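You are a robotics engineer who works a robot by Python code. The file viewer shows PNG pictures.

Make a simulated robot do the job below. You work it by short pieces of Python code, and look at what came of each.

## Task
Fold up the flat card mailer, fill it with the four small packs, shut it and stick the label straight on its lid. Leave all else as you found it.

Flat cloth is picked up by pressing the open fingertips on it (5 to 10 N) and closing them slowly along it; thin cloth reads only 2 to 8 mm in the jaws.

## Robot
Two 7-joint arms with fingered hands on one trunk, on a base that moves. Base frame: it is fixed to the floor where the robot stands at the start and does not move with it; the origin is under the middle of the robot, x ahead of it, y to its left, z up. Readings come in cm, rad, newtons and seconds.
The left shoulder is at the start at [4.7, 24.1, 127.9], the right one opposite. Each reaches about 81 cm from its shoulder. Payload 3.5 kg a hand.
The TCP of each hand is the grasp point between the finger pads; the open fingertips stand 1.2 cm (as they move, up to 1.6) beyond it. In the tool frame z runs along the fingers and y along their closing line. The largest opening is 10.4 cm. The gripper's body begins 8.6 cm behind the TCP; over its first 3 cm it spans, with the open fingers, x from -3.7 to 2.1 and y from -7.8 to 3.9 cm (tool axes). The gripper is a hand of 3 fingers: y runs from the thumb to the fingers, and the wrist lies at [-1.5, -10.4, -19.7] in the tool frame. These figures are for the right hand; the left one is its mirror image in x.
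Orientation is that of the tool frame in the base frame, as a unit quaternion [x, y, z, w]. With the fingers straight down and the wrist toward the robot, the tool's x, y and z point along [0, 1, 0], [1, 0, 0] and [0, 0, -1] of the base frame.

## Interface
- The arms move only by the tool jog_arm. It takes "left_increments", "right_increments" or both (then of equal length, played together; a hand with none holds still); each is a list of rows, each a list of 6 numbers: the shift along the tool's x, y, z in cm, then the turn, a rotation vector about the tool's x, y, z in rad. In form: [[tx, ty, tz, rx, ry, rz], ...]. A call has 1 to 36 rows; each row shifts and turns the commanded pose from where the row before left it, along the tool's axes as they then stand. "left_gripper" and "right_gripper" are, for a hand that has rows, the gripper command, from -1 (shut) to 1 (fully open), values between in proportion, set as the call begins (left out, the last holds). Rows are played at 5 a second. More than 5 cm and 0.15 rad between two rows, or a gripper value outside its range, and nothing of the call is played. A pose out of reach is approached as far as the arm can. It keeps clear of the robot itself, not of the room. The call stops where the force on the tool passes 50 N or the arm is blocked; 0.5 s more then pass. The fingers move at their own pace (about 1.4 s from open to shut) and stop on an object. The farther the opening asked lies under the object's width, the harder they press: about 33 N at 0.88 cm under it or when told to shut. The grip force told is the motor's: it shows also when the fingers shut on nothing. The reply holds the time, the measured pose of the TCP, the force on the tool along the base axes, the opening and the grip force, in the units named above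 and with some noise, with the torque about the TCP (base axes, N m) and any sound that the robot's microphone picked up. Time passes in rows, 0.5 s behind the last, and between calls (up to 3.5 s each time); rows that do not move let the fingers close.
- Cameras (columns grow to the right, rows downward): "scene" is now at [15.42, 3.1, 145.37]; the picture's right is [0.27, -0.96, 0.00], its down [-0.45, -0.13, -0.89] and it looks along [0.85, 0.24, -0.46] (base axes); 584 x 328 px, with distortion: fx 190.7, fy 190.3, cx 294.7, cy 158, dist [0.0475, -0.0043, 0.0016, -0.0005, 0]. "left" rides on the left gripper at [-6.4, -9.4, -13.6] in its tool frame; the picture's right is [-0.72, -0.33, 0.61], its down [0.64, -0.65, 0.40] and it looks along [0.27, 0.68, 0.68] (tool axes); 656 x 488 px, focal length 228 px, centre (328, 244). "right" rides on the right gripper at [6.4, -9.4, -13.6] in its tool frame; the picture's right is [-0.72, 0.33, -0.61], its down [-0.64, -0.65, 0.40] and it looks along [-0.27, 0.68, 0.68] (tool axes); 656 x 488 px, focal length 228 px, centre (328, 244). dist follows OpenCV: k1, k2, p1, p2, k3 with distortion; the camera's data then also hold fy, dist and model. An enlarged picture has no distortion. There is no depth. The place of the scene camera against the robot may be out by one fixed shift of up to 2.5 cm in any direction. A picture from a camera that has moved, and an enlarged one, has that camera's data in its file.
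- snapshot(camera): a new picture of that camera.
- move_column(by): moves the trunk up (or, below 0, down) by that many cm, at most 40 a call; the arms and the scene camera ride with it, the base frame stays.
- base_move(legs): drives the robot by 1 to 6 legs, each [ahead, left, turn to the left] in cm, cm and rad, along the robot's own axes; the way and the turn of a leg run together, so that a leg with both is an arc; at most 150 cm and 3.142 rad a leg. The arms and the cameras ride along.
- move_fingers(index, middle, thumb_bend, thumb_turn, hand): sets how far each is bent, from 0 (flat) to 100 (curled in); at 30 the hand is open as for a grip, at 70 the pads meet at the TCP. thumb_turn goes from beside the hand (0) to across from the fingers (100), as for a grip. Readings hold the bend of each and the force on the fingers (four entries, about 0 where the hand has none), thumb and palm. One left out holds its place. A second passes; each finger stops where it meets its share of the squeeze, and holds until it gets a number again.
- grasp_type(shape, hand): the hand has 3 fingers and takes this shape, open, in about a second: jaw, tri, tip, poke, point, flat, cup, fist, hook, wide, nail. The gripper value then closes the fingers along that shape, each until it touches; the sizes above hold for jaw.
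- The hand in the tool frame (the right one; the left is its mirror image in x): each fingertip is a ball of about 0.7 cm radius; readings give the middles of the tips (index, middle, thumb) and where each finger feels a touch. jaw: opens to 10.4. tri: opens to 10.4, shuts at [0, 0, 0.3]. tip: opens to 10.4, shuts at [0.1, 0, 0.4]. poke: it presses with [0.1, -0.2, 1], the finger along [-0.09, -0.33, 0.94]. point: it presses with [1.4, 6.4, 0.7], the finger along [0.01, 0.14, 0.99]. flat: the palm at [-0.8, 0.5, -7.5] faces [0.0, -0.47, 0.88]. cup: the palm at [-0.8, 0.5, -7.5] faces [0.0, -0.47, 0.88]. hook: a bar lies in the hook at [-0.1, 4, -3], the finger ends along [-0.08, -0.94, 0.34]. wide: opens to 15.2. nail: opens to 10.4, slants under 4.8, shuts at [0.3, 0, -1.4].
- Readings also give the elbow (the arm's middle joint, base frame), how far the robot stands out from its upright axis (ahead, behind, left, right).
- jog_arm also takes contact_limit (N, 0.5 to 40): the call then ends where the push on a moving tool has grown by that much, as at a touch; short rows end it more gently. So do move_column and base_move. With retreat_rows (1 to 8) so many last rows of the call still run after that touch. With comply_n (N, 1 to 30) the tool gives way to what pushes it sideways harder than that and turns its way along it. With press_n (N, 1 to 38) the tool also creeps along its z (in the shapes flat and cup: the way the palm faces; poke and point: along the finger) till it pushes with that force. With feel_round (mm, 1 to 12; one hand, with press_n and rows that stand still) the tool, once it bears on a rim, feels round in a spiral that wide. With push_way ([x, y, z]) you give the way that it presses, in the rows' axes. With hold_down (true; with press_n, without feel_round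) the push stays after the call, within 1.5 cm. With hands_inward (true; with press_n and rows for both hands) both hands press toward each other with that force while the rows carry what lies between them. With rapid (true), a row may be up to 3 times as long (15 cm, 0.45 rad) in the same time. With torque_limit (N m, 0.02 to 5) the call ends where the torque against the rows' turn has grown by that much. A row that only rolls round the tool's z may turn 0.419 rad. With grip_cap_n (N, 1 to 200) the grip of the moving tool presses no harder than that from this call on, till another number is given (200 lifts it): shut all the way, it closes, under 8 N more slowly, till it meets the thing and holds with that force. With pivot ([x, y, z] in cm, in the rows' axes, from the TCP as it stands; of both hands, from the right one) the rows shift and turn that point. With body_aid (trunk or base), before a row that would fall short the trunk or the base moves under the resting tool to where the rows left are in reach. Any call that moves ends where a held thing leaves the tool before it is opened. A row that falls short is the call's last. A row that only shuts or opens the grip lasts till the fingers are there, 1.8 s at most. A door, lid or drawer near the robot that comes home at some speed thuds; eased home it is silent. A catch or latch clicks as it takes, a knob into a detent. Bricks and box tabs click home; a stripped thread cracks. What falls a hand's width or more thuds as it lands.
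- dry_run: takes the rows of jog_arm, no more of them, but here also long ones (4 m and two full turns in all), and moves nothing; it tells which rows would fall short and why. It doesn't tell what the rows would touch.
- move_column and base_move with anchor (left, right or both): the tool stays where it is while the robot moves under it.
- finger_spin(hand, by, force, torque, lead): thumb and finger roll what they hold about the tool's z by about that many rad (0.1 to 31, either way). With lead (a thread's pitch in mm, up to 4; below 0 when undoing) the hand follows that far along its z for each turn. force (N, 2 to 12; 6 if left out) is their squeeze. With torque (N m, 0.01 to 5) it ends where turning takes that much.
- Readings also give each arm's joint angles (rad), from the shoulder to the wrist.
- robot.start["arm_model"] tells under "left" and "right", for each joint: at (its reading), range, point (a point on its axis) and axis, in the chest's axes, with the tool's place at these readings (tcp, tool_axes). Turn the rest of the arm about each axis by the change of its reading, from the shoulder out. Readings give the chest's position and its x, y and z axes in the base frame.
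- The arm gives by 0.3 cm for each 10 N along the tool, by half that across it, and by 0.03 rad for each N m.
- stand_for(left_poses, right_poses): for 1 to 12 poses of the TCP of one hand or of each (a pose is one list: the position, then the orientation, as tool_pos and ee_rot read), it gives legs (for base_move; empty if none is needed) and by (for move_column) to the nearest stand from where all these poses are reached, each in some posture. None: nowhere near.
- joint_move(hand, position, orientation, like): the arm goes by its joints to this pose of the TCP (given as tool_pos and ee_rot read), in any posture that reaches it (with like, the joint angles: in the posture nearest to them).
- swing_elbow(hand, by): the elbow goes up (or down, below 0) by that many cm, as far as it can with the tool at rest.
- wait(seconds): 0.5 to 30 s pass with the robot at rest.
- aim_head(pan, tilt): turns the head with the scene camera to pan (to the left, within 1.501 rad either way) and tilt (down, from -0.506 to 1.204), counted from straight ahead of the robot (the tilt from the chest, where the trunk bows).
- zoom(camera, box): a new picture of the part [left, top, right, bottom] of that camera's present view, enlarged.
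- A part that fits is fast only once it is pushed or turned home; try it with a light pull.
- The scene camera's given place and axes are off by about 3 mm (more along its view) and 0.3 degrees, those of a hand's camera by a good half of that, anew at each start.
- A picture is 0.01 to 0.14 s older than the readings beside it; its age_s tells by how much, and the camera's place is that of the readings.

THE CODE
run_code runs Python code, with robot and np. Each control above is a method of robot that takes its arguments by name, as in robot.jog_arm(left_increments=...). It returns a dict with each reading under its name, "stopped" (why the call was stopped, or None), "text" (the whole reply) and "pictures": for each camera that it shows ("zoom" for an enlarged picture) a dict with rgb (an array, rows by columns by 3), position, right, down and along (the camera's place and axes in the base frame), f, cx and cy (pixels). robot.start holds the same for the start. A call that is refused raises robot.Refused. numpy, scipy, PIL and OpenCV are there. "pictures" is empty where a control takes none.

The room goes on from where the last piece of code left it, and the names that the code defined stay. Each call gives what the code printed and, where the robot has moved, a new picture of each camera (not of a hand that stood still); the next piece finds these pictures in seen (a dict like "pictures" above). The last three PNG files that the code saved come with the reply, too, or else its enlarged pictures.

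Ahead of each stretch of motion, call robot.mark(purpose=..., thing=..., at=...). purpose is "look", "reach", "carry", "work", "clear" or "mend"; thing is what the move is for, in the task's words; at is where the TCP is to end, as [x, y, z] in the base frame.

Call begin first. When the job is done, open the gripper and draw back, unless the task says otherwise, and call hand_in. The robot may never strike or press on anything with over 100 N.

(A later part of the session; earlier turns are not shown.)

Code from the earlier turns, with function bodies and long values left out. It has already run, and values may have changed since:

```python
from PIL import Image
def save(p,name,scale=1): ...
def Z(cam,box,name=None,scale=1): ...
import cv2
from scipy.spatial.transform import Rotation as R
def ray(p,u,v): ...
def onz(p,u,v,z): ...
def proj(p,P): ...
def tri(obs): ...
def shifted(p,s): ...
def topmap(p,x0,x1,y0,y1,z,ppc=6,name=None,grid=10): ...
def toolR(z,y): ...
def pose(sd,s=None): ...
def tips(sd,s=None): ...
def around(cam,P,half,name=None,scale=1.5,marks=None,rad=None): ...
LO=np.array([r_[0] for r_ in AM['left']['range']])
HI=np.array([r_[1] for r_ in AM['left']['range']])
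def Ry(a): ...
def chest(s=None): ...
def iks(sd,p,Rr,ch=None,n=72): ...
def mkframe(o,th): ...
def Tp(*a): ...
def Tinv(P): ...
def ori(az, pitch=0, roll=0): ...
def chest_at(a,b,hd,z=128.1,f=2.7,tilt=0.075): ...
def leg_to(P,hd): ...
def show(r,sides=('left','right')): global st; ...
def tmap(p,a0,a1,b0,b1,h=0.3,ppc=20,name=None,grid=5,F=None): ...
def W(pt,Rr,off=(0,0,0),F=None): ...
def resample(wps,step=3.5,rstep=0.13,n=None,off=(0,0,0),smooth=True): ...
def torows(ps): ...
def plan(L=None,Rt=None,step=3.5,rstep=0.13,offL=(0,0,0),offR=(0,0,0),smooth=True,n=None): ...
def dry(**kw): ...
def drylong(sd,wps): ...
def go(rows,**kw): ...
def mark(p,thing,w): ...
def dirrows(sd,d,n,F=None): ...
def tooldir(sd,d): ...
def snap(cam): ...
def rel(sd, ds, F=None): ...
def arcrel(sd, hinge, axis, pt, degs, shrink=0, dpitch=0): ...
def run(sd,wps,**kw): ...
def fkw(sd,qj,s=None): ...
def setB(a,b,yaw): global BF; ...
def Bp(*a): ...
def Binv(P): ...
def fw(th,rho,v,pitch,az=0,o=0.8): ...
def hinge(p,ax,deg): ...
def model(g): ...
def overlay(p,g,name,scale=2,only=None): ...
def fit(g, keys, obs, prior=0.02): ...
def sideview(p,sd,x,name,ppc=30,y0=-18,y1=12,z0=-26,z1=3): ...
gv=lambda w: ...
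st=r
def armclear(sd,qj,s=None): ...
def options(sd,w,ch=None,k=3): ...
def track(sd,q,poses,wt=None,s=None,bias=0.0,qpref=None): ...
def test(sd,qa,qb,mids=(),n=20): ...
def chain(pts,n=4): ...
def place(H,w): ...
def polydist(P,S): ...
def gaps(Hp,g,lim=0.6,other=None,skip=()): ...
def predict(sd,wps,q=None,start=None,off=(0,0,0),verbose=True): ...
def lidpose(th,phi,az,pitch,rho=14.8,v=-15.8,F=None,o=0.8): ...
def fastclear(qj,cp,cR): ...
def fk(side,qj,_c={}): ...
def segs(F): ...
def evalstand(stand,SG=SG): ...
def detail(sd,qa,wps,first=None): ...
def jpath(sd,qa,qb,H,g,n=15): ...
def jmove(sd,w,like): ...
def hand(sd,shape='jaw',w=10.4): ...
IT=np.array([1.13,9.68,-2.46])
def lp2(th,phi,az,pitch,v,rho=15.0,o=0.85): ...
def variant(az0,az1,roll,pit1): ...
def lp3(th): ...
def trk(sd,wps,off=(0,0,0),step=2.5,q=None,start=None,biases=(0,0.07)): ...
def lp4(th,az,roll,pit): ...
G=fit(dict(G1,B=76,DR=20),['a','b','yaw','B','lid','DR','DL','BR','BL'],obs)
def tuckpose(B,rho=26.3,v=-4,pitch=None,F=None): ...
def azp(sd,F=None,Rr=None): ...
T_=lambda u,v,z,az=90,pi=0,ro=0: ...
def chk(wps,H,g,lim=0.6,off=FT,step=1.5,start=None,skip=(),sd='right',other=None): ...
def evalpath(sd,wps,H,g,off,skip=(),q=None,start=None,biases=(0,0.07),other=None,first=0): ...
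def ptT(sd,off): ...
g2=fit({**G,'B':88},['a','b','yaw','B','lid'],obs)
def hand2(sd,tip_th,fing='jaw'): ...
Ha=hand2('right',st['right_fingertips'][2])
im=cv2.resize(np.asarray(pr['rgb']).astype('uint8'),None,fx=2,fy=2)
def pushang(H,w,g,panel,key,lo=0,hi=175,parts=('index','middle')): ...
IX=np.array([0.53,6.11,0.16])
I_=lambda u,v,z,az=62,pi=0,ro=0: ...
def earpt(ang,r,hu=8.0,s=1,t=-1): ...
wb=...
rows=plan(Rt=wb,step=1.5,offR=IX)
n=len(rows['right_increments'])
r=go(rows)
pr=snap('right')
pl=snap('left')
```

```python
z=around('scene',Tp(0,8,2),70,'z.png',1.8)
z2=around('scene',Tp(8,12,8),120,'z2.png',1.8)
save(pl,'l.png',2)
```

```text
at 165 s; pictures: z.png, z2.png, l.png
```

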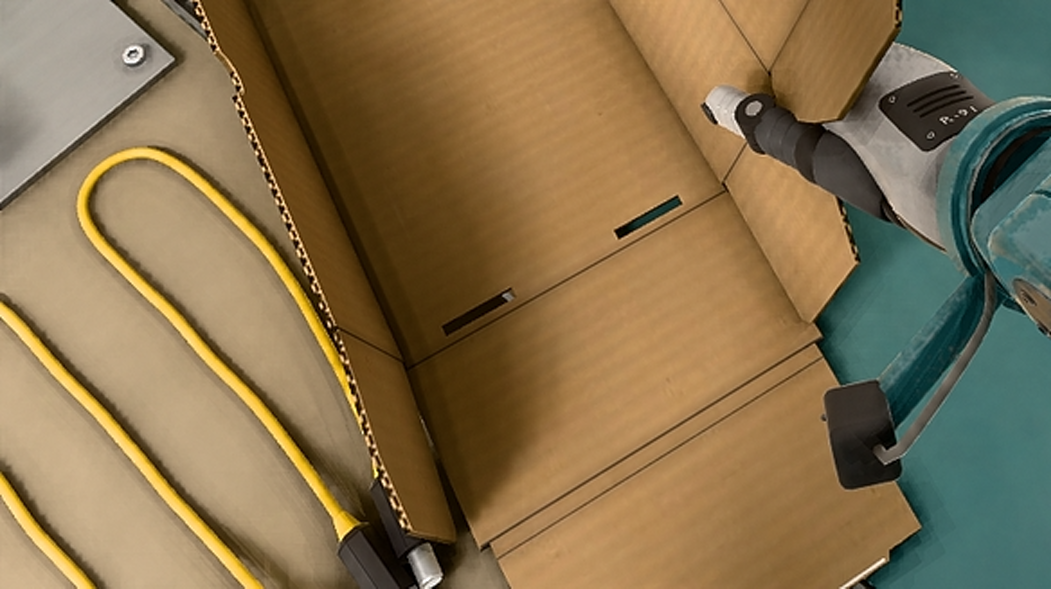

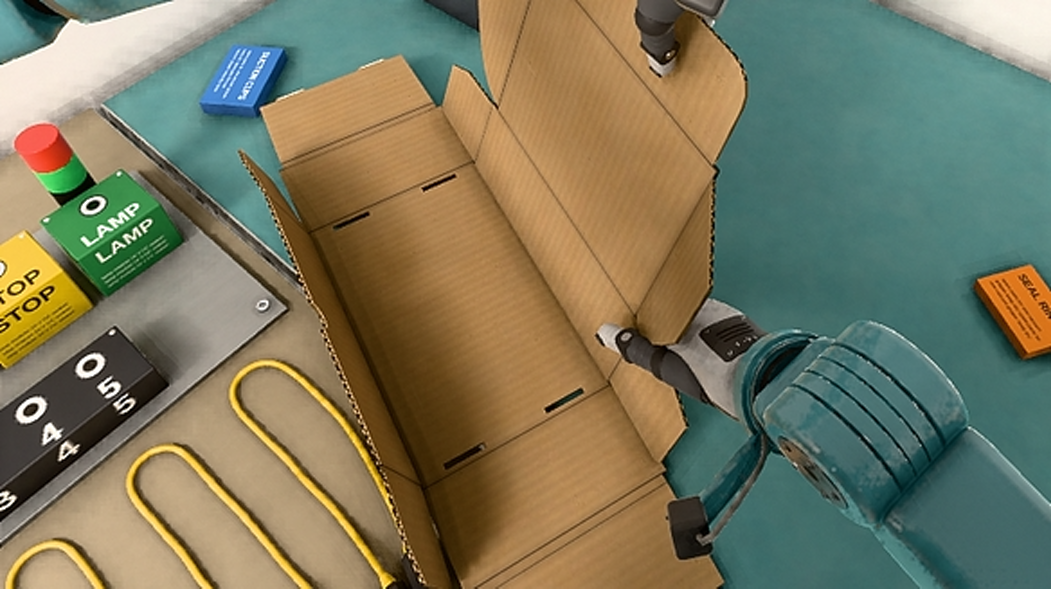

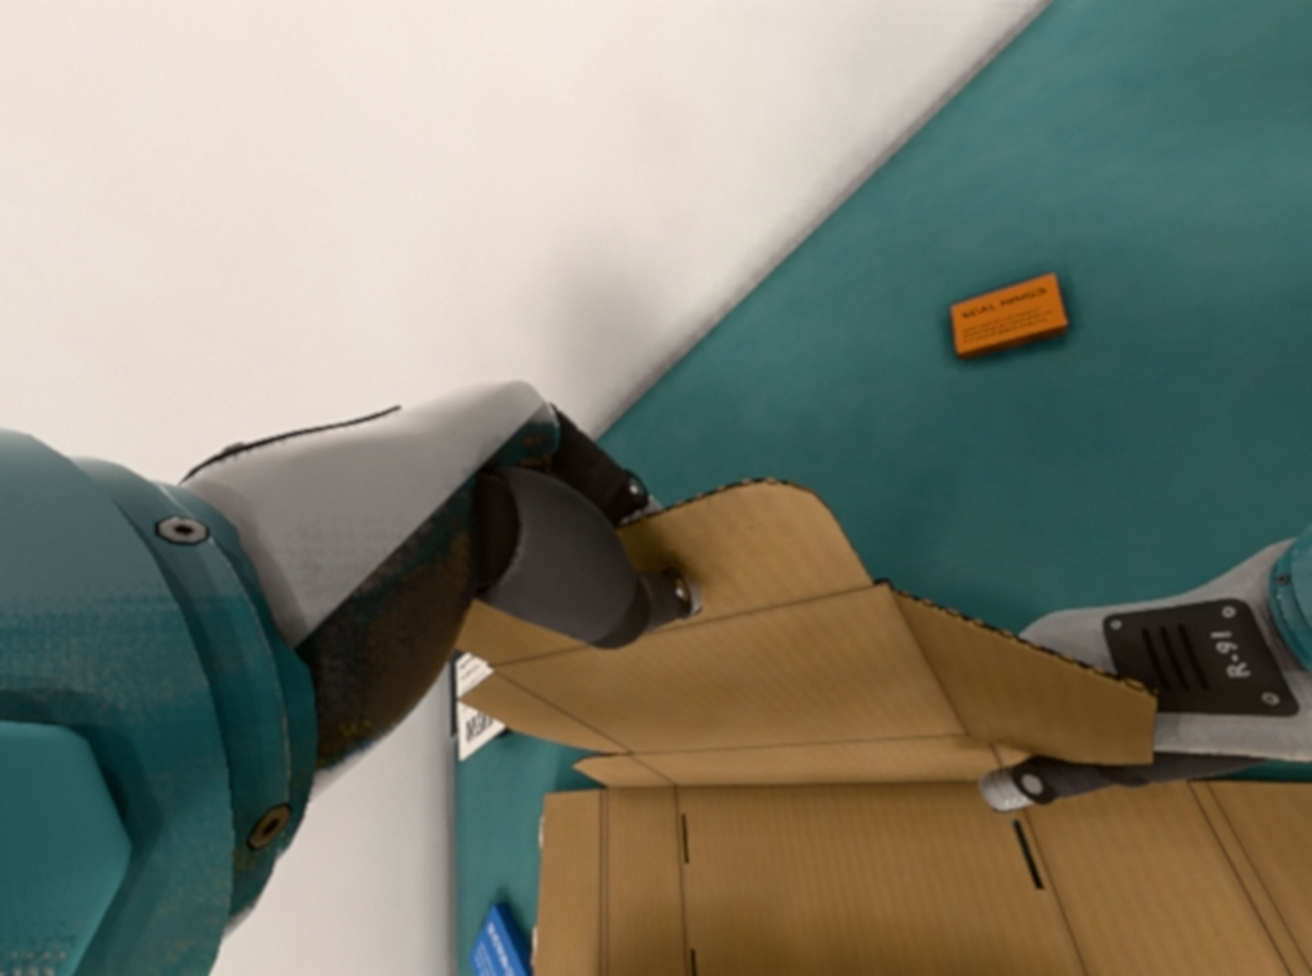

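```python
obs=[(pl,2,'base',2,677,786),(pl,2,'lid',1,882,583),(pl,2,'lid',0,967,736),(pl,2,'lid',3,633,752),(z,1.8,'base',0,409,368),(z,1.8,'base',1,726,190),(z,1.8,'IR',2,920,526),(z2,1.8,'base',2,473,163),(z2,1.8,'base',3,312,231),
(pr,1.6,'base',1,466,359),(pr,1.6,'base',0,187,172),(pr,1.6,'IR',2,298,679),(z,1.8,'BR',1,808,322),(z,1.8,'BR',3,858,261),(z,1.8,'DR',4,839,122),(z,1.8,'FR',3,408,533),(z,1.8,'F',1,337,328)]
g2=fit({**G,'yaw':-30},['a','b','yaw','B','lid','BR','DR','F','FR'],obs)
overlay(z2,g2,'o.png',1.8);overlay(pr,g2,'r.png',1.6)
p=snap('scene');im=tmap(p,-25,15,-15,25,h=0.8,ppc=20,name='m.png')
```

```text
{'a': 7.11, 'b': 19.44, 'yaw': -21.91, 'B': 72.38, 'lid': -1.37, 'BR': 0.58, 'DR': 25.52, 'F': 75.89, 'FR': -5.74} err [0.84 0.87 0.14 0.53 0.16 0.02 0.16 1.12 1.11 0.83 0.57 0.22 0.39 0.58 0.46 0.79 0.74]
at 165 s; pictures: o.png, r.png, m.png
```

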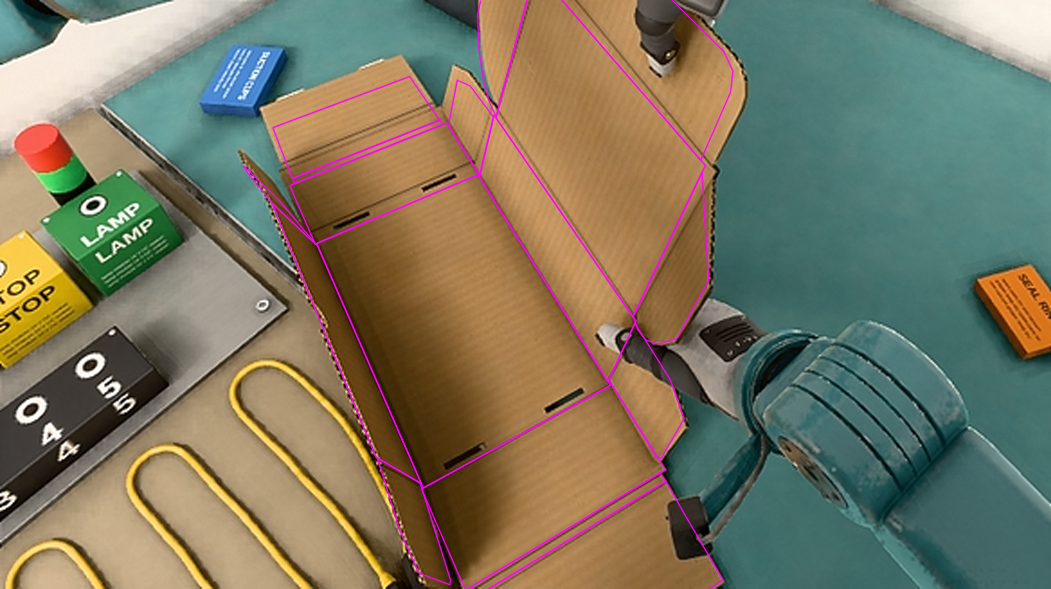

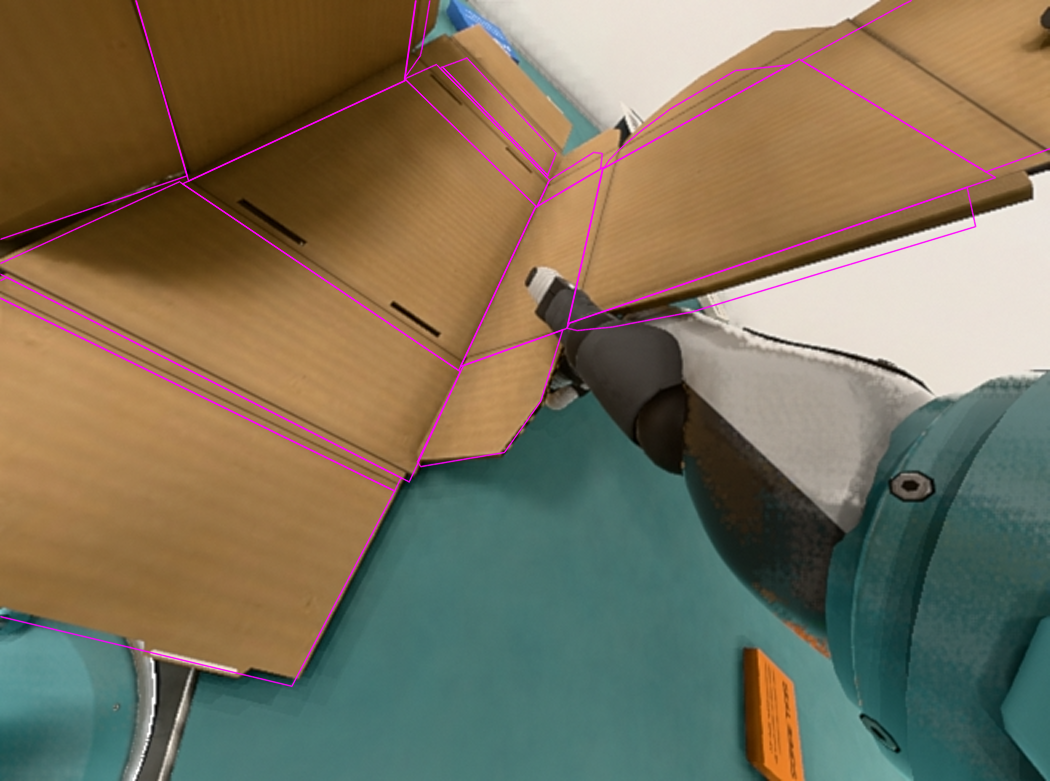

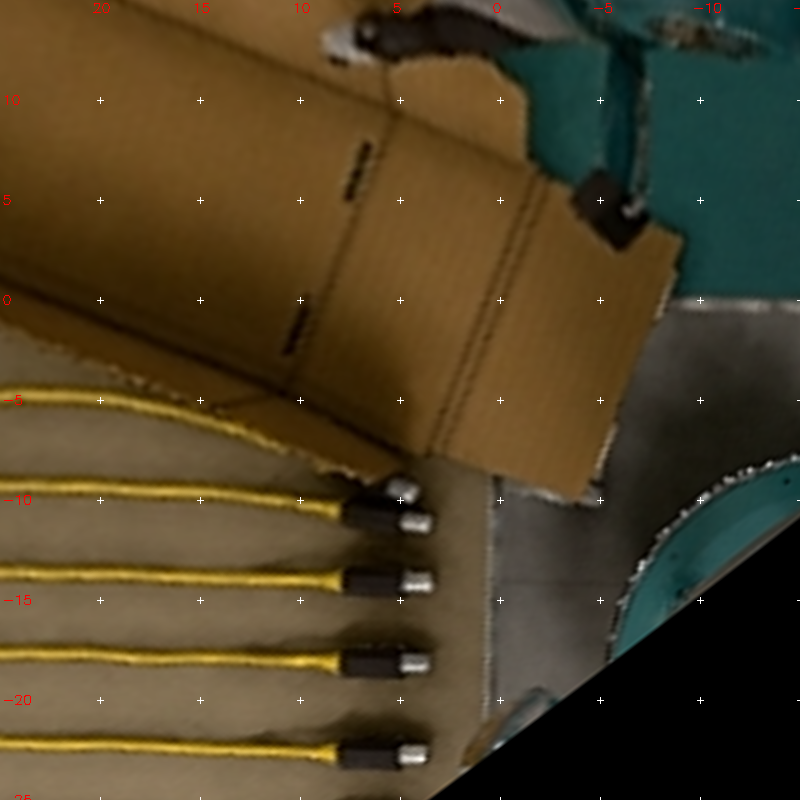

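```python
wback=[W([17.5,-1.2,3.8],ori(61.5,1),IX),W([22.2,-5.0,3.9],ori(63,2),IX)]
trk('right',wback,off=IX)
rows=plan(Rt=wback,step=1.5,offR=IX);rows['right_increments']+=[[0]*6]*2
mark('mend','mailer, swung out of place',wback[-1])
r=go(rows);show(r,['left'])
z2=around('scene',Tp(8,10,8),120,'z2.png',1.8)
p=snap('scene');im=tmap(p,-25,15,-15,25,h=0.8,ppc=20,name='m.png')
pr=snap('right');pl=snap('left')
```

```text
b 0 card [10  8  7  6  5  4] marg 0.55 j 4 end [ 0.21  0.57 -0.57  1.93  0.41 -1.03  0.21] [  7. -48.  22.]
 b 0.07 card [10  8  7  6  5  4] marg 0.55 j 4 end [ 0.22  0.58 -0.59  1.93  0.42 -1.02  0.23] [  7. -48.  22.]
t 166.9 stopped: stopped in row 8 (right hand): the held thing left the tool; the commanded pose is now the measured one
  + left_touch [[-0.71, 0.05, 0.4], [1.23, -0.02, 0.33], [-0.14, -0.35, 0.25]]
  + right joints allow a turn about the tool's z of [1.047, -3.665]
  + stopped in row 8 (right hand) the held thing left the tool; the commanded pose is now the measured one
  right T [16.14 -7.77  3.9 ] F [-0.9  0.2 -0.1] w 4.62 g 0.1 fingers [31.0, 30.0, 33.0, 11.0] ff [0.1, 0.1, 0.1, 0.0, 0.0, 0.1]
     tips [[18.24, -2.4, 3.65], [19.9, -3.05, 3.58], [15.13, -0.93, 8.78]] elb [  5. -45.  20.] q [ 0.21  0.44 -0.63  1.95  0.27 -1.13  0.28]
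t 166.9 stopped: stopped in row 8 (right hand): the held thing left the tool; the commanded pose is now the measured one
  + left_touch [[-0.71, 0.05, 0.4], [1.23, -0.02, 0.33], [-0.14, -0.35, 0.25]]
  + right joints allow a turn about the tool's z of [1.047, -3.665]
  + stopped in row 8 (right hand) the held thing left the tool; the commanded pose is now the measured one
  left T [19.18  7.96 25.69] F [-0.2  0.7  1.2] w 0.01 g 15.5 jaw [68.0, 70.0, 69.0, 100.0] ff [13.2, 4.1, 0.0, 0.1, 17.0, 0.1]
     tips [[19.58, 7.28, 25.26], [19.57, 9.17, 25.26], [18.36, 7.82, 25.42]] elb [-15.  23.  42.] q [ 1.43  0.34 -1.36  1.63  0.97 -1.23  0.7 ]
at 167 s; pictures: scene, right, z2.png, m.png
```

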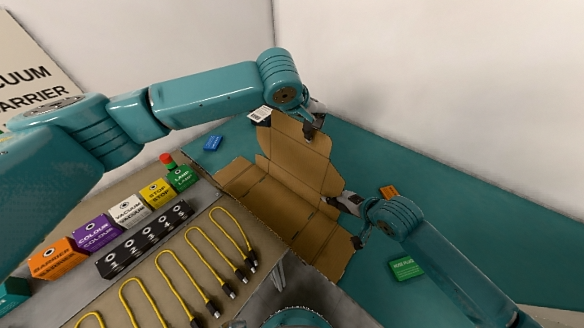

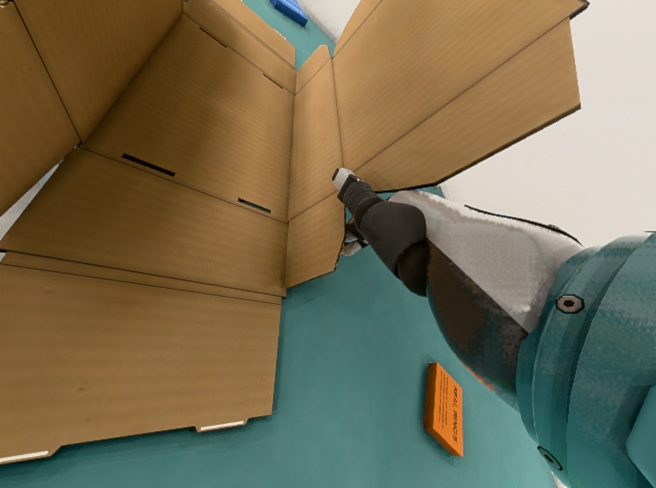

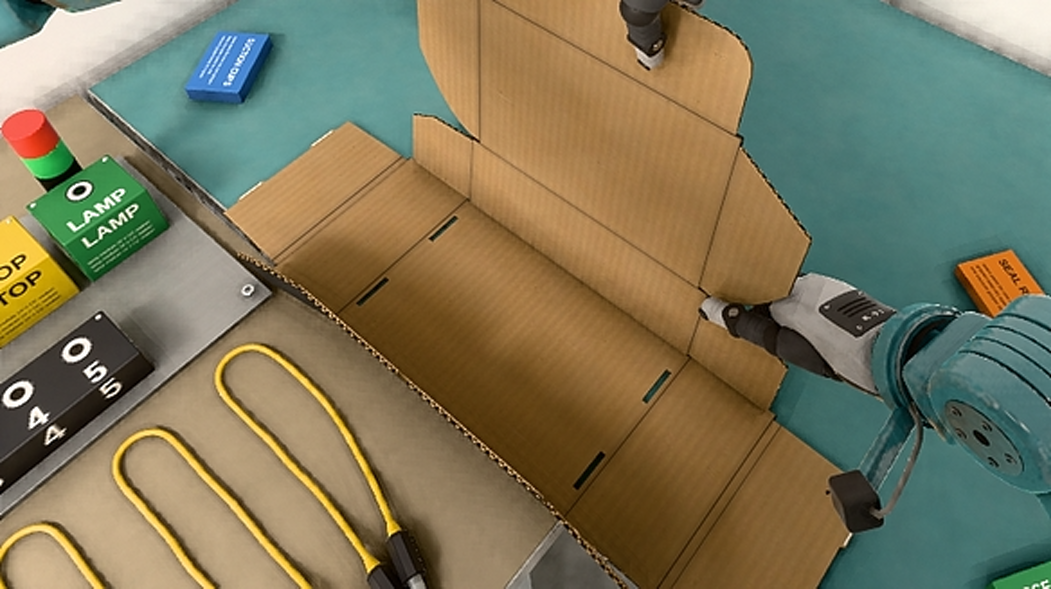

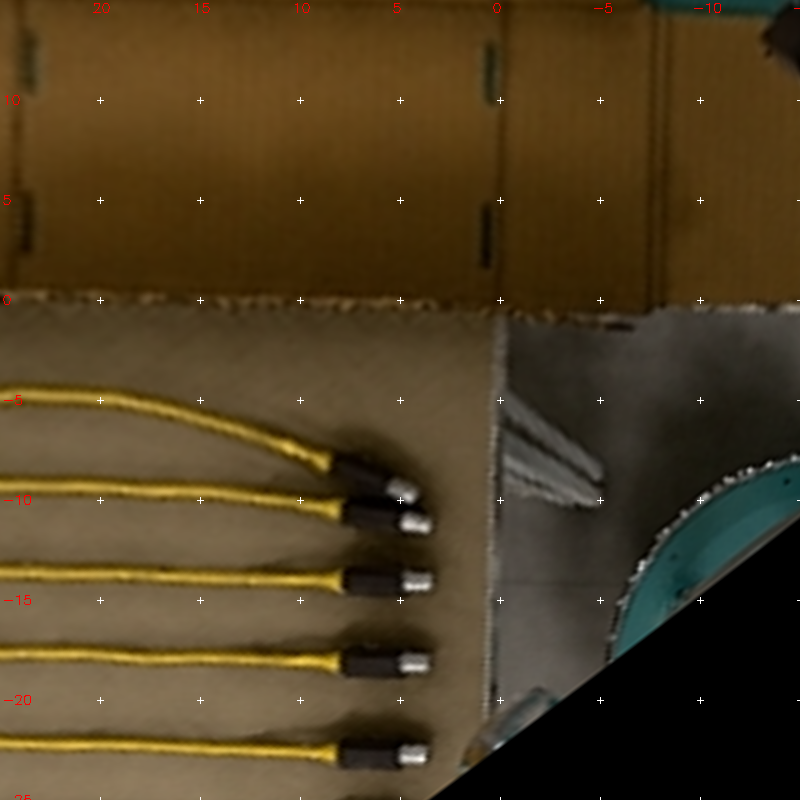

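```python
print(armclear('right',np.array(st['right_joint angles'])))
obs=[(z2,1.8,'base',1,689,356),(z2,1.8,'base',2,470,200),(z2,1.8,'lid',0,699,288),(z2,1.8,'lid',1,741,138),(z2,1.8,'lid',3,477,141),(z2,1.8,'IL',2,349,122),(z2,1.8,'DR',4,800,283),(z2,1.8,'DR',5,811,238),
(pr,1,'base',0,82,146),(pr,1,'base',1,288,222),(pr,1,'IR',2,273,415),(pr,1,'base',2,295,93),(pr,1,'base',3,184,12),(pr,1,'DR',4,580,107),(pr,1,'BR',3,336,270)]
obs=[o for o in obs if not(o[2]=='DR' and o[0] is z2)]
g2=fit({**G,'a':8,'yaw':-2},['a','b','yaw','B','lid','BR','DR'],obs)
overlay(z2,g2,'o.png',1.8);overlay(pr,g2,'r.png',1.6)
p=snap('scene');save(p,'s.png',2)
```

```text
(6.2, array([  5., -45.,  20.]))
{'a': 7.97, 'b': 12.27, 'yaw': -1.4, 'B': 84.91, 'lid': -10.68, 'BR': -2.28, 'DR': 30.17} err [0.16 0.27 0.46 1.01 0.55 0.17 0.36 0.49 0.27 0.53 0.31 4.86 0.19]
at 167 s; pictures: o.png, r.png, s.png
```

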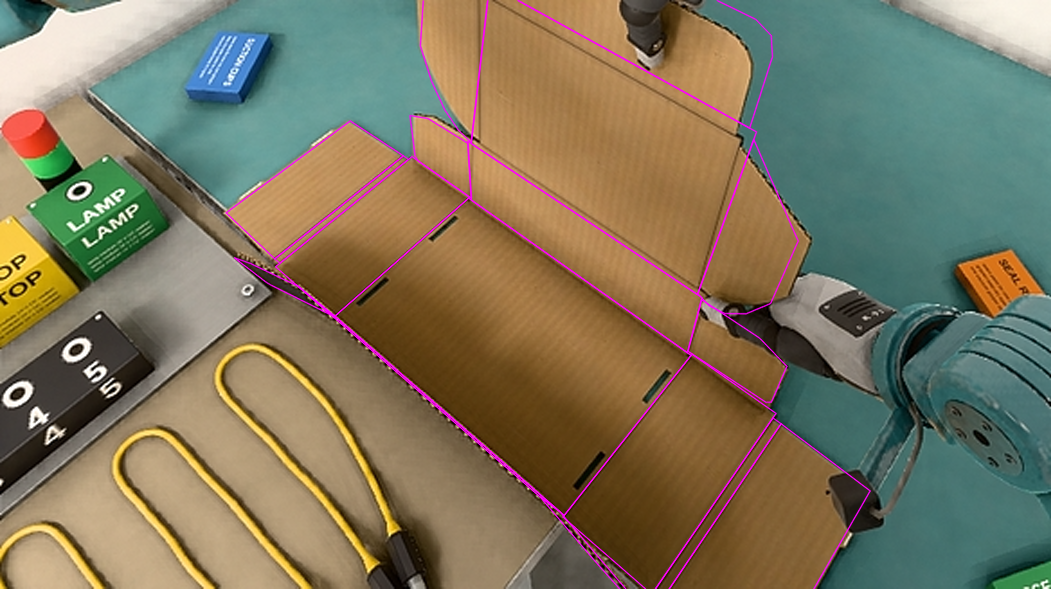

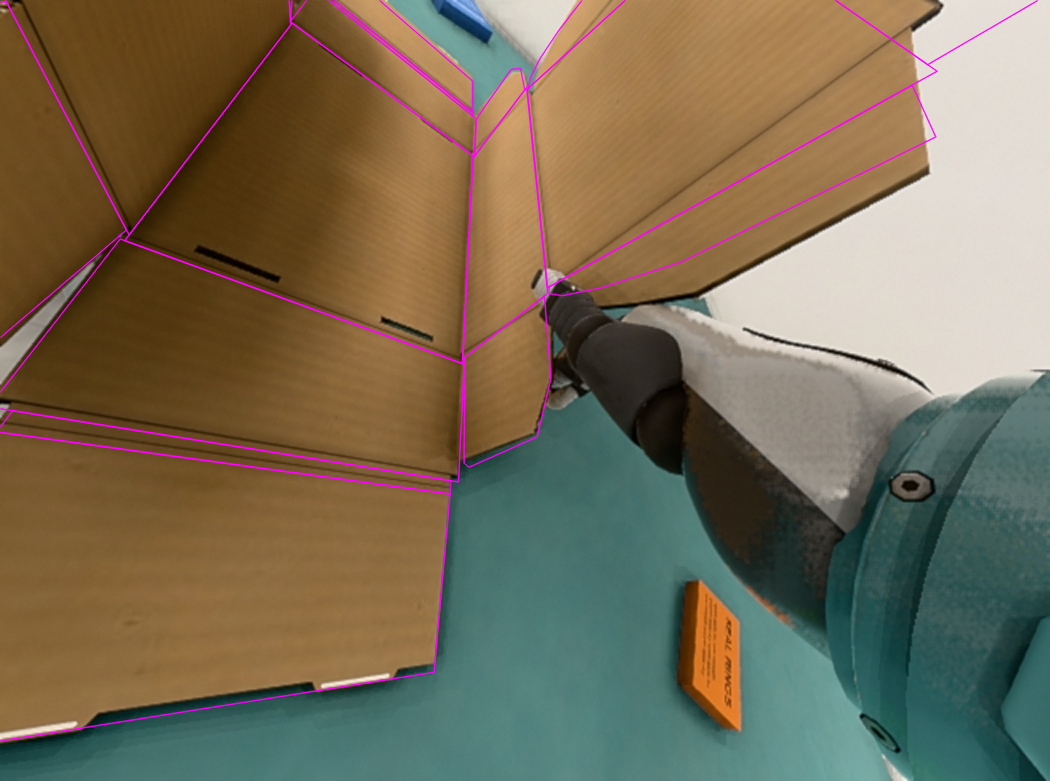

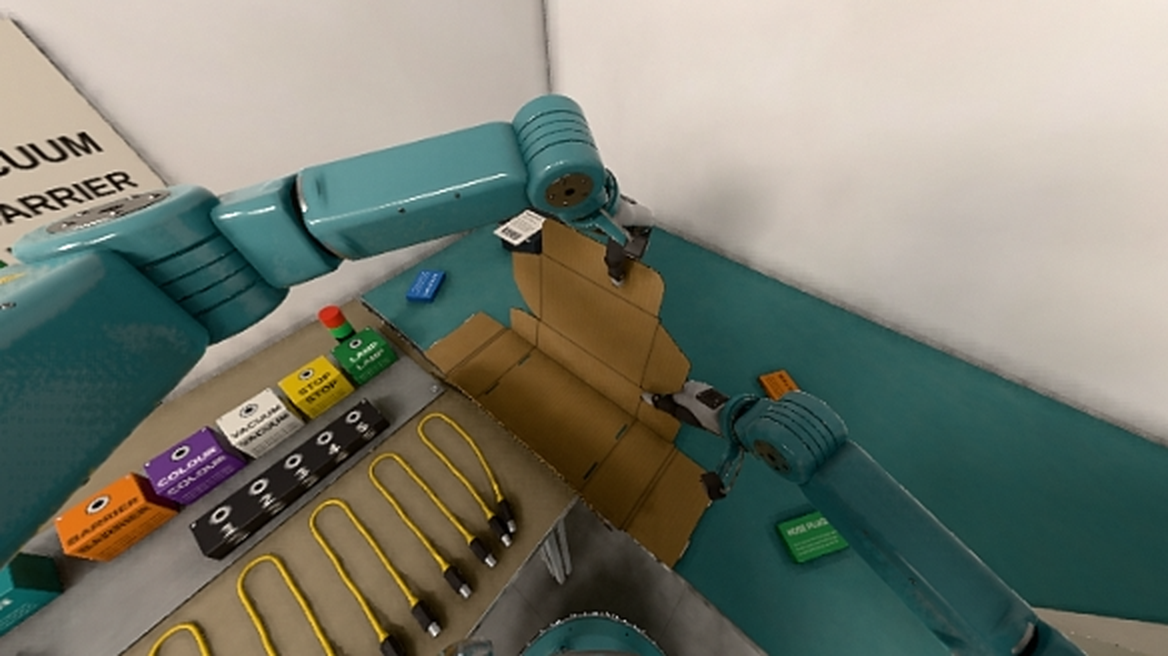

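```python
obs=[o for o in obs if o[2]!='DR']+[(pr,1,'DR',5,580,107),(pr,1,'DR',4,437,186),(pr,1,'DR',6,571,18),(z2,1.8,'DR',5,811,238)]
g2=fit({**G,'a':8,'yaw':-2},['a','b','yaw','B','lid','BR','DR'],obs)
G.update(g2);setB(G['a'],G['b'],G['yaw'])
overlay(pr,g2,'r.png',1.6)
print(Binv(tips('right')),azp('right'))
d,o=options('right',pose('right'),k=1)
for x in o:
    if x[0][2]<24 and abs(x[3][2])<1.2: print(x)
Hfl=hand2('right',st['right_fingertips'][2],'flat')
F_=lambda u,v,z,az=62,pi=0,ro=0:W([u,v,z],ori(az,pi,ro),IT,BF)
for az in (50,60,70,80):
    d,o=options('right',F_(11,-17.5,2,az),k=1)
    print(az,[ (x[0],x[1],x[2],x[3][2]) for x in o if x[0][2]<20.5 and abs(x[3][2])<1.2][::2])
```

```text
{'a': 7.95, 'b': 12.49, 'yaw': -1.36, 'B': 80.35, 'lid': 1.86, 'BR': 0.49, 'DR': 13.84} err [0.21 0.46 0.04 0.1  0.36 0.25 0.2  0.3  0.13 0.41 0.24 0.01 0.21 0.3  0.2  0.28]
[[ 10.64 -14.64   3.65]
 [ 12.32 -15.25   3.58]
 [  7.5  -13.25   8.78]] (np.float64(63.2), np.float64(0.9), np.float64(0.3))
([-8.0, -36.0, 18.0], 20.0, 0.3, [-0.01, -0.1, -0.14, 1.96, 0.13, -1.26, -0.38])
([-7.0, -37.0, 18.0], 18.5, 0.37, [-0.0, -0.03, -0.19, 1.96, 0.15, -1.25, -0.3])
([-5.0, -39.0, 18.0], 16.8, 0.44, [0.01, 0.04, -0.24, 1.96, 0.17, -1.24, -0.22])
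([-4.0, -40.0, 18.0], 15.1, 0.51, [0.03, 0.1, -0.29, 1.96, 0.19, -1.23, -0.14])
([-2.0, -41.0, 18.0], 13.3, 0.55, [0.05, 0.17, -0.35, 1.96, 0.21, -1.21, -0.07])
([-1.0, -42.0, 18.0], 11.6, 0.55, [0.08, 0.24, -0.41, 1.96, 0.22, -1.2, 0.01])
([1.0, -43.0, 19.0], 9.9, 0.55, [0.11, 0.3, -0.47, 1.96, 0.24, -1.18, 0.09])
([3.0, -44.0, 19.0], 8.3, 0.55, [0.14, 0.36, -0.53, 1.96, 0.25, -1.16, 0.17])
([4.0, -45.0, 20.0], 6.8, 0.55, [0.18, 0.42, -0.6, 1.96, 0.27, -1.14, 0.25])
([6.0, -45.0, 21.0], 5.6, 0.55, [0.23, 0.48, -0.67, 1.96, 0.28, -1.12, 0.33])
([8.0, -45.0, 22.0], 4.4, 0.55, [0.28, 0.53, -0.75, 1.96, 0.29, -1.1, 0.41])
([9.0, -46.0, 23.0], 3.4, 0.55, [0.34, 0.58, -0.83, 1.96, 0.29, -1.08, 0.49])
([-13.0, -30.0, 20.0], 24.1, 0.02, [-0.02, -0.38, 0.07, 1.96, 0.04, -1.29, -0.69])
([-12.0, -31.0, 19.0], 23.4, 0.09, [-0.03, -0.31, 0.02, 1.96, 0.06, -1.29, -0.61])
([-11.0, -33.0, 18.0], 22.5, 0.16, [-0.03, -0.24, -0.03, 1.96, 0.08, -1.28, -0.53])
([-10.0, -34.0, 18.0], 21.4, 0.23, [-0.02, -0.17, -0.08, 1.96, 0.11, -1.27, -0.46])
50 [([-14.0, -41.0, 18.0], 20.2, 0.32, -0.15), ([-11.0, -43.0, 18.0], 18.0, 0.46, -0.25), ([-8.0, -46.0, 18.0], 15.4, 0.49, -0.35), ([-4.0, -48.0, 19.0], 12.7, 0.49, -0.47), ([-1.0, -49.0, 20.0], 9.9, 0.49, -0.6), ([-18.0, -34.0, 20.0], 22.8, 0.04, 0.05), ([-16.0, -37.0, 19.0], 21.8, 0.18, -0.05)]
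60 [([-12.0, -41.0, 18.0], 17.8, 0.36, -0.06), ([-9.0, -44.0, 18.0], 15.6, 0.5, -0.17), ([-6.0, -46.0, 18.0], 13.2, 0.52, -0.28), ([-3.0, -48.0, 19.0], 10.7, 0.52, -0.39), ([-16.0, -32.0, 20.0], 20.8, 0.01, 0.2), ([-15.0, -36.0, 19.0], 20.0, 0.15, 0.09), ([-13.0, -39.0, 18.0], 18.6, 0.29, -0.01)]
70 [([-9.0, -41.0, 18.0], 15.6, 0.4, 0.0), ([-7.0, -44.0, 18.0], 13.4, 0.54, -0.1), ([-4.0, -47.0, 19.0], 11.0, 0.57, -0.21), ([-1.0, -49.0, 20.0], 8.6, 0.57, -0.33), ([-13.0, -32.0, 19.0], 19.0, 0.06, 0.28), ([-12.0, -36.0, 18.0], 18.0, 0.2, 0.16), ([-10.0, -39.0, 18.0], 16.5, 0.33, 0.06)]
80 [([-6.0, -40.0, 18.0], 13.8, 0.44, 0.05), ([-4.0, -43.0, 18.0], 11.5, 0.58, -0.06), ([-2.0, -46.0, 19.0], 9.1, 0.65, -0.17), ([1.0, -48.0, 20.0], 6.8, 0.65, -0.3), ([-10.0, -32.0, 18.0], 17.9, 0.11, 0.34), ([-9.0, -35.0, 18.0], 16.6, 0.24, 0.22), ([-7.0, -39.0, 18.0], 14.8, 0.38, 0.11)]
at 167 s; pictures: r.png
```

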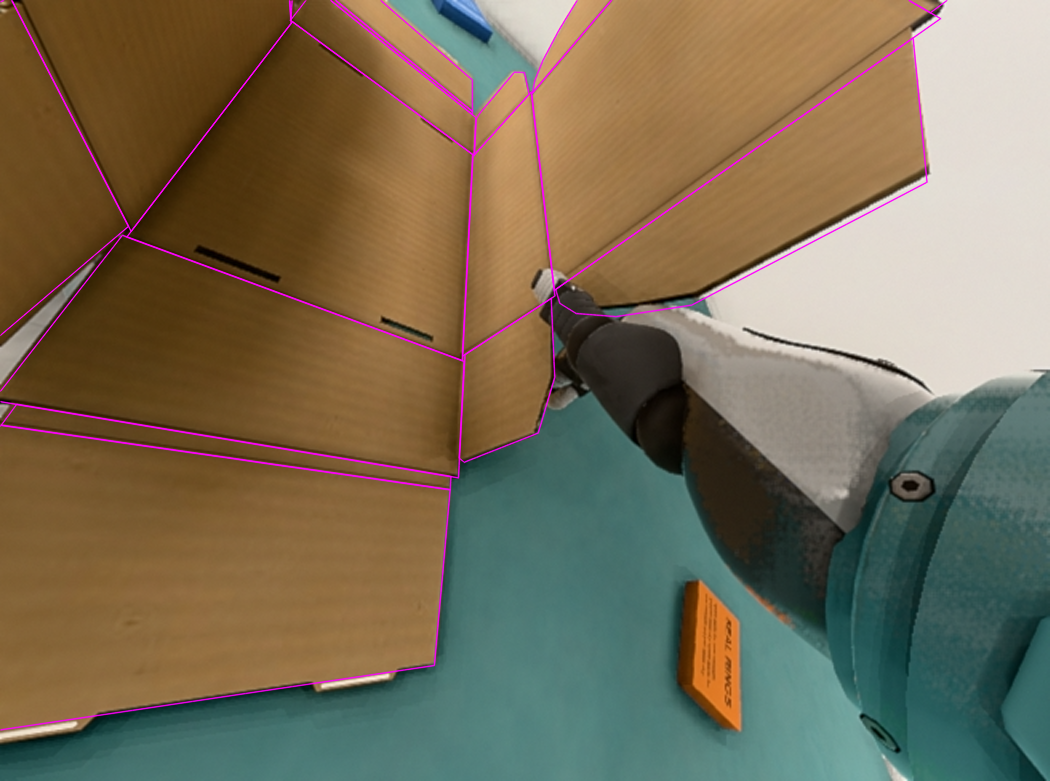

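```python
def rowposes(start,rows_):
    p,Rr=start;out=[]
    for r_ in rows_:
        p=p+Rr.apply(r_[:3]);Rr=Rr*R.from_rotvec(r_[3:]);out.append((p,Rr))
    return out
qa=np.array([0.05,0.23,-0.23,1.93,0.36,-1.17,-0.2]);s0=fkw('right',qa)[:2]
ps=resample([s0]+wb,1.5,0.13,off=IX)[1:];ps+=[ps[-1]]*2;print(len(ps))
for b in (0.07,0.1,0.15,0.2,0.3): print(b,track('right',qa,ps,bias=b)[-1])
print('actual',[0.24,0.21,-0.75,1.88,0.03,-1.25,0.39])
qa=np.array([0.24,0.21,-0.75,1.88,0.03,-1.25,0.39]);s0=fkw('right',qa)[:2]
ps=resample([s0,pose('right')],1.1,0.13)[1:];print(len(ps))
for b in (0.0,0.07,0.1,0.15,0.2,0.3): print(b,track('right',qa,ps,bias=b)[-1])
print('actual',st['right_joint angles'])
```

```text
14
0.07 [ 0.17  0.13 -0.66  1.89  0.   -1.25  0.27]
0.1 [ 0.2   0.17 -0.7   1.89  0.02 -1.25  0.32]
0.15 [ 0.23  0.2  -0.74  1.89  0.03 -1.25  0.37]
0.2 [ 0.24  0.21 -0.75  1.89  0.04 -1.25  0.39]
0.3 [ 0.24  0.21 -0.75  1.89  0.04 -1.25  0.39]
actual [0.24, 0.21, -0.75, 1.88, 0.03, -1.25, 0.39]
8
0.0 [ 0.2   0.44 -0.63  1.96  0.27 -1.13  0.29]
0.07 [ 0.22  0.46 -0.65  1.96  0.27 -1.13  0.3 ]
0.1 [ 0.22  0.46 -0.65  1.96  0.27 -1.13  0.31]
0.15 [ 0.22  0.47 -0.66  1.96  0.28 -1.13  0.32]
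0.2 [ 0.23  0.47 -0.67  1.96  0.28 -1.12  0.33]
0.3 [ 0.24  0.48 -0.68  1.96  0.28 -1.12  0.34]
actual [0.206, 0.442, -0.627, 1.951, 0.272, -1.131, 0.279]
at 167 s; pictures: none, as the robot has not moved
```

```python
def sdict(cp,cR): return {'chest position':cp,'chest axes':cR.T}
def settle(sd,w,ch=None,q=None,n=25):
    ch=ch or chest();s=sdict(*ch);q=np.array(st[sd+'_joint angles']) if q is None else q
    ps=resample([fkw(sd,q,s)[:2],w],3,0.15)[1:]+[w]*n
    q=track(sd,q,ps,s=s,bias=0.2)[-1];p,Rr,P=fkw(sd,q,s)
    err=np.linalg.norm(p-w[0])
    return q,(round(float(fastclear(q,*ch)),1) if sd=='right' else 99),round(float(np.minimum(q-LO,HI-q).min()),2),round(float(err),1),Tinv(P[3]).round(0)
cp,cR=chest()
tests={'ear60':F_(11,-17.5,2,60),'ear75':F_(11,-17.5,2,75),'side60':F_(2,-30,1,60,0),'side75':F_(2,-30,1,75,0),'side90':F_(0,-30,1,90,0),'fear90':F_(-11,-17.5,2,90),'fear110':F_(-11,-17.5,2,110),'top':F_(0,-12,14,85,0)}
for dz in (0,6,10,14,18):
    ch=(cp+[0,0,dz],cR)
    print(dz,{k:settle('right',w,ch)[1:4] for k,w in tests.items()})
    print('    left',settle('left',W([-7.2,2,1.3],ori(0,0),(0,0,0),BF),ch)[2:],settle('left',tuckpose(66),ch)[2:])
```

```text
0 {'ear60': (6.6, 0.52, 0.0), 'ear75': (2.0, 0.61, 0.0), 'side60': (12.2, 0.28, 0.0), 'side75': (6.5, 0.34, 0.0), 'side90': (3.2, 0.4, 0.0), 'fear90': (10.5, 0.34, 0.0), 'fear110': (4.3, 0.45, 0.0), 'top': (3.0, 0.21, 0.0)}
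    left (0.66, 0.0, array([-37.,  19.,  24.])) (0.14, 0.0, array([-7.,  9., 37.]))
6 {'ear60': (9.4, 0.74, 0.0), 'ear75': (4.3, 0.83, 0.0), 'side60': (12.9, 0.52, 0.0), 'side75': (7.4, 0.58, 0.0), 'side90': (3.9, 0.63, 0.0), 'fear90': (13.1, 0.57, 0.0), 'fear110': (6.8, 0.68, 0.0), 'top': (6.5, 0.37, 0.0)}
    left (0.87, 0.0, array([-37.,  17.,  29.])) (0.14, 0.0, array([-8.,  8., 41.]))
10 {'ear60': (11.2, 0.83, 0.0), 'ear75': (5.7, 1.01, 0.0), 'side60': (13.2, 0.65, 0.0), 'side75': (7.8, 0.76, 0.0), 'side90': (4.2, 0.81, 0.0), 'fear90': (14.8, 0.75, 0.0), 'fear110': (8.3, 0.85, 0.0), 'top': (9.1, 0.49, 0.0)}
    left (0.93, 0.0, array([-35.,  16.,  32.])) (0.12, 0.0, array([-8.,  7., 44.]))
14 {'ear60': (12.6, 0.75, 0.0), 'ear75': (7.5, 0.96, 0.0), 'side60': (13.4, 0.71, 0.0), 'side75': (8.1, 0.95, 0.0), 'side90': (4.6, 1.01, 0.0), 'fear90': (16.3, 0.85, 0.0), 'fear110': (9.8, 0.96, 0.0), 'top': (11.8, 0.63, 0.0)}
    left (0.86, 0.0, array([-34.,  15.,  35.])) (0.08, 0.0, array([-8.,  6., 48.]))
18 {'ear60': (13.9, 0.68, 0.0), 'ear75': (9.6, 0.9, 0.0), 'side60': (13.7, 0.78, 0.0), 'side75': (8.4, 1.05, 0.0), 'side90': (5.3, 1.16, 0.0), 'fear90': (17.6, 0.78, 0.0), 'fear110': (12.3, 0.87, 0.0), 'top': (14.1, 0.78, 0.0)}
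    left (0.78, 0.0, array([-31.,  14.,  39.])) (0.01, 0.0, array([-6.,  6., 55.]))
at 167 s; pictures: none, as the robot has not moved
```

```python
ok=True
for b in (0,0.1,0.2):
    q=np.array(st['right_joint angles']);ql=np.array(st['left_joint angles']);o=[]
    for dz in np.linspace(1,14,14):
        s=sdict(cp+[0,0,dz],cR);q=track('right',q,[pose('right')],s=s,bias=b)[-1];ql=track('left',ql,[pose('left')],s=s,bias=b)[-1];o.append(fastclear(q,cp+[0,0,dz],cR))
    print(b,np.round(o,1),np.minimum(ql-LO,HI-ql).min().round(2));ok&=min(o)>5.6
if ok:
    robot.mark(purpose='reach',thing='back right ear of the mailer',at=[float(x) for x in pose('right')[0].round(1)])
    r=robot.move_column(by=14,anchor='both');show(r);print(st['chest position'],st['chest axes'],armclear('right',np.array(st['right_joint angles'])))
```

```text
0 [ 6.9  7.4  8.   8.5  8.9  9.3  9.7 10.1 10.5 10.9 11.4 11.8 12.2 12.7] 0.72
0.1 [ 6.7  7.1  7.7  8.1  8.4  8.8  9.2  9.6 10.  10.5 11.  11.4 11.9 12.5] 0.58
0.2 [ 6.6  6.9  7.4  7.8  8.1  8.6  9.   9.5  9.9 10.5 11.  11.5 12.  12.6] 0.51
t 169.4 stopped: None
  + left_touch [[-0.27, -0.01, 0.42], [1.25, 0.1, 0.3], [-0.12, -0.19, 0.25]]
  left T [19.12  7.92 25.62] F [0.2 0.2 1.6] w 0.01 g 15.9 jaw [69.0, 70.0, 70.0, 100.0] ff [11.7, 5.7, 0.0, 0.0, 17.0, 0.0]
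     tips [[19.44, 7.57, 25.14], [19.67, 9.06, 25.26], [18.36, 7.82, 25.41]] elb [-17.  19.  50.] q [ 1.17  0.28 -1.49  1.37  0.8  -0.93  0.65]
  right T [16.14 -7.73  3.77] F [ 0.9  0.4 -0.1] w 4.6 g 0.0 fingers [30.0, 30.0, 33.0, 12.0] ff [0.1, 0.0, 0.1, 0.0, 0.0, 0.0]
     tips [[18.24, -2.36, 3.52], [19.9, -3.01, 3.45], [15.19, -1.01, 8.56]] elb [  2. -42.  33.] q [ 0.2   0.32 -0.71  1.36  0.25 -0.65  0.2 ]
[37.91, 26.19, 141.77] [[0.9645, 0.2633, -0.0196], [-0.2634, 0.9647, 0.0], [0.0189, 0.0052, 0.9998]] (13.0, array([  4., -38.,  32.]))
at 169 s; pictures: scene
```

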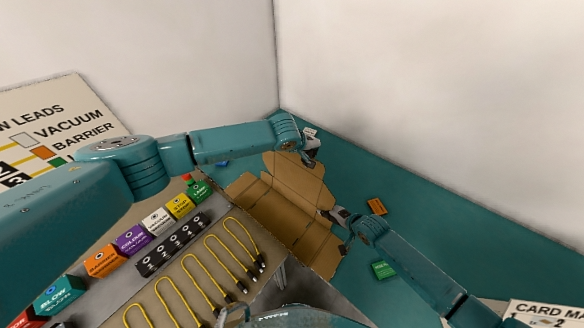

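```python
def sim(rows,sd='right',bias=0.2):
    ps=rowposes(pose(sd),rows[sd+'_increments']);cp,cR=chest();out=[]
    for b in (0.05,bias):
        Q=track(sd,np.array(st[sd+'_joint angles']),ps,bias=b);mg=np.minimum(Q-LO,HI-Q)
        out.append((min(fastclear(x,cp,cR) for x in Q) if sd=='right' else 99,mg.min()))
    c=min(o[0] for o in out);m=min(o[1] for o in out)
    print(sd,'rows',len(ps),'card %.1f margin %.2f'%(c,m),'end',Q[-1],Tinv(fkw(sd,Q[-1])[2][3]).round(0));return c
def rowgaps(rows,sd,H,g,lim=0.5,skip=(),other=None,off=(0,0,0)):
    for i,w in enumerate(rowposes(pose(sd),rows[sd+'_increments'])):
        o=gaps(place(H,w),g,lim,other,skip)
        if o: print('  ',i,Binv(w[0]+w[1].apply(off)).round(1),o)
def pad(rows,pre={},post=0):
    out={k:[[0]*6]*pre.get(k[:-11],0)+list(v) for k,v in rows.items()};n=max(len(v) for v in out.values())+post
    return {k:v+[[0]*6]*(n-len(v)) for k,v in out.items()}
print(Binv(pose('right')[0]+pose('right')[1].apply(IT)))
wr=[F_(11.2,-16.5,6.5,64),F_(11.4,-18.8,4.5,65),F_(11.2,-18.2,2.0,65)]
rr=plan(Rt=wr,step=2.0,offR=IT)
for B in (64,82): print(B);rowgaps(rr,'right',Hfl,{**G,'B':B},0.6,off=IT)
sim(rr)
pL=pose('left');c=Binv(pL[0]);print(c,azp('left'))
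wl=[W(c+[0,0,5.5],ori(0,0),F=BF),W([4,-2,31.5],ori(0,0),F=BF),W([-5,1.5,20],ori(0,0),F=BF),W([-7.4,2,11],ori(0,0),F=BF)]
rl=plan(L=wl,step=3.5)
for B in (66,75): print(B);rowgaps(rl,'left',hand('left','jaw',7.1),{**G,'B':B},0.6)
sim(rl,'left')
rows=pad({**rr,**rl},pre={'left':2});dry(**rows)
```

```text
[ 12.02 -10.91   6.38]
64
   0 [ 11.6 -13.    6.5] [('index', 'B', 0.5), ('index', 'BR', -0.3), ('index', 'DR', -0.1), ('middle', 'DR', 0.5)]
   1 [ 11.3 -14.8   6.5] [('index', 'BR', -0.4)]
   2 [ 11.2 -16.5   6.5] [('index', 'BR', -0.4)]
   3 [ 11.3 -18.2   5.5] [('index', 'BR', 0.0)]
   4 [ 11.4 -18.8   3.9] [('index', 'BR', 0.3)]
   5 [ 11.2 -18.2   2. ] [('index', 'BR', 0.5)]
82
right rows 6 card 9.7 margin 0.77 end [ 0.1   0.45 -0.74  1.32  0.34 -0.47  0.13] [  2. -47.  34.]
[11.28 -4.3  25.62] (np.float64(2.4), np.float64(-0.9), np.float64(0.8))
66
75
   0 [11.3 -4.3 29.9] [('index', 'tuck', 0.5), ('middle', 'tuck', 0.5)]
left rows 11 card 99.0 margin 0.60 end [ 0.33  0.62 -0.87  1.64  0.56 -0.76  0.14] [-37.  18.  38.]
DRY: every row is in reach
left fingertips at the last pose, as now bent (base frame): [[73.0, 51.4, 90.6], [73.7, 52.8, 90.7], [72.0, 52.1, 90.9]]
right fingertips at the last pose, as now bent (base frame): [[80.4, 23.4, 79.4], [81.8, 22.2, 79.3], [77.9, 25.8, 84.4]]
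at 169 s; pictures: scene
```

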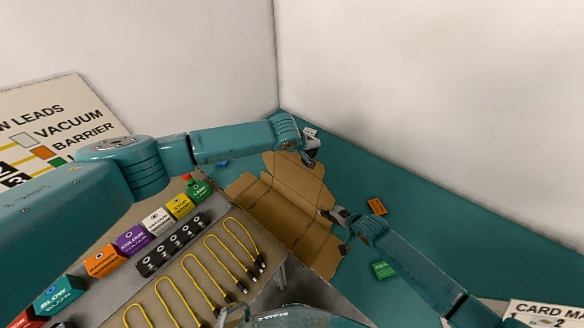

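```python
rr=plan(Rt=wr,n=9,offR=IT)
rows=pad({**rr,**rl},pre={'left':3})
mark('reach','base of the mailer, to hold it down',wl[-1])
r=go(rows,left_gripper=gv(7.1),right_gripper=1)
pr=snap('right');pl=snap('left')
overlay(pr,{**G,'B':65},'r.png',1.6);overlay(pl,{**G,'B':65},'l.png',1.6)
print(Binv(tips('right')),Binv(tips('left')))
```

```text
t 172.7 stopped: None
  + left joints allow a turn about the tool's z of [0.349, -3.316]
  + right joints allow a turn about the tool's z of [0.698, -0.349]
  right T [ 15.38 -15.3   -0.29] F [-0.2  0.7 -0.3] w 0.0 g 0.0 flat [1.0, 0.0, 71.0, 0.0] ff [0.0, 0.1, 0.0, 0.1, 0.0, 0.0]
     tips [[18.57, -6.49, 1.87], [21.07, -6.31, 1.66], [14.29, -8.54, 4.43]] elb [  2. -47.  34.] q [ 0.1   0.45 -0.74  1.31  0.35 -0.46  0.13]
  left T [ 0.67 14.59 11.11] F [ 0.1 -0.2  0. ] w 7.13 g 0.0 jaw [43.0, 43.0, 43.0, 99.0] ff [0.0, 0.1, 0.0, 0.1, 0.1, 0.1]
     tips [[4.82, 13.91, 10.66], [4.99, 15.6, 10.72], [-3.72, 14.68, 10.82]] elb [-33.  24.  44.] q [ 0.77  0.75 -1.52  1.63  0.45 -0.56  0.71]
[[ 11.07 -18.72   1.87]
 [ 13.57 -18.49   1.66]
 [  6.84 -20.87   4.43]] [[ -3.16   1.35  10.66]
 [ -3.03   3.04  10.72]
 [-11.72   1.91  10.82]]
at 173 s; pictures: scene, right, left, r.png, l.png
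```

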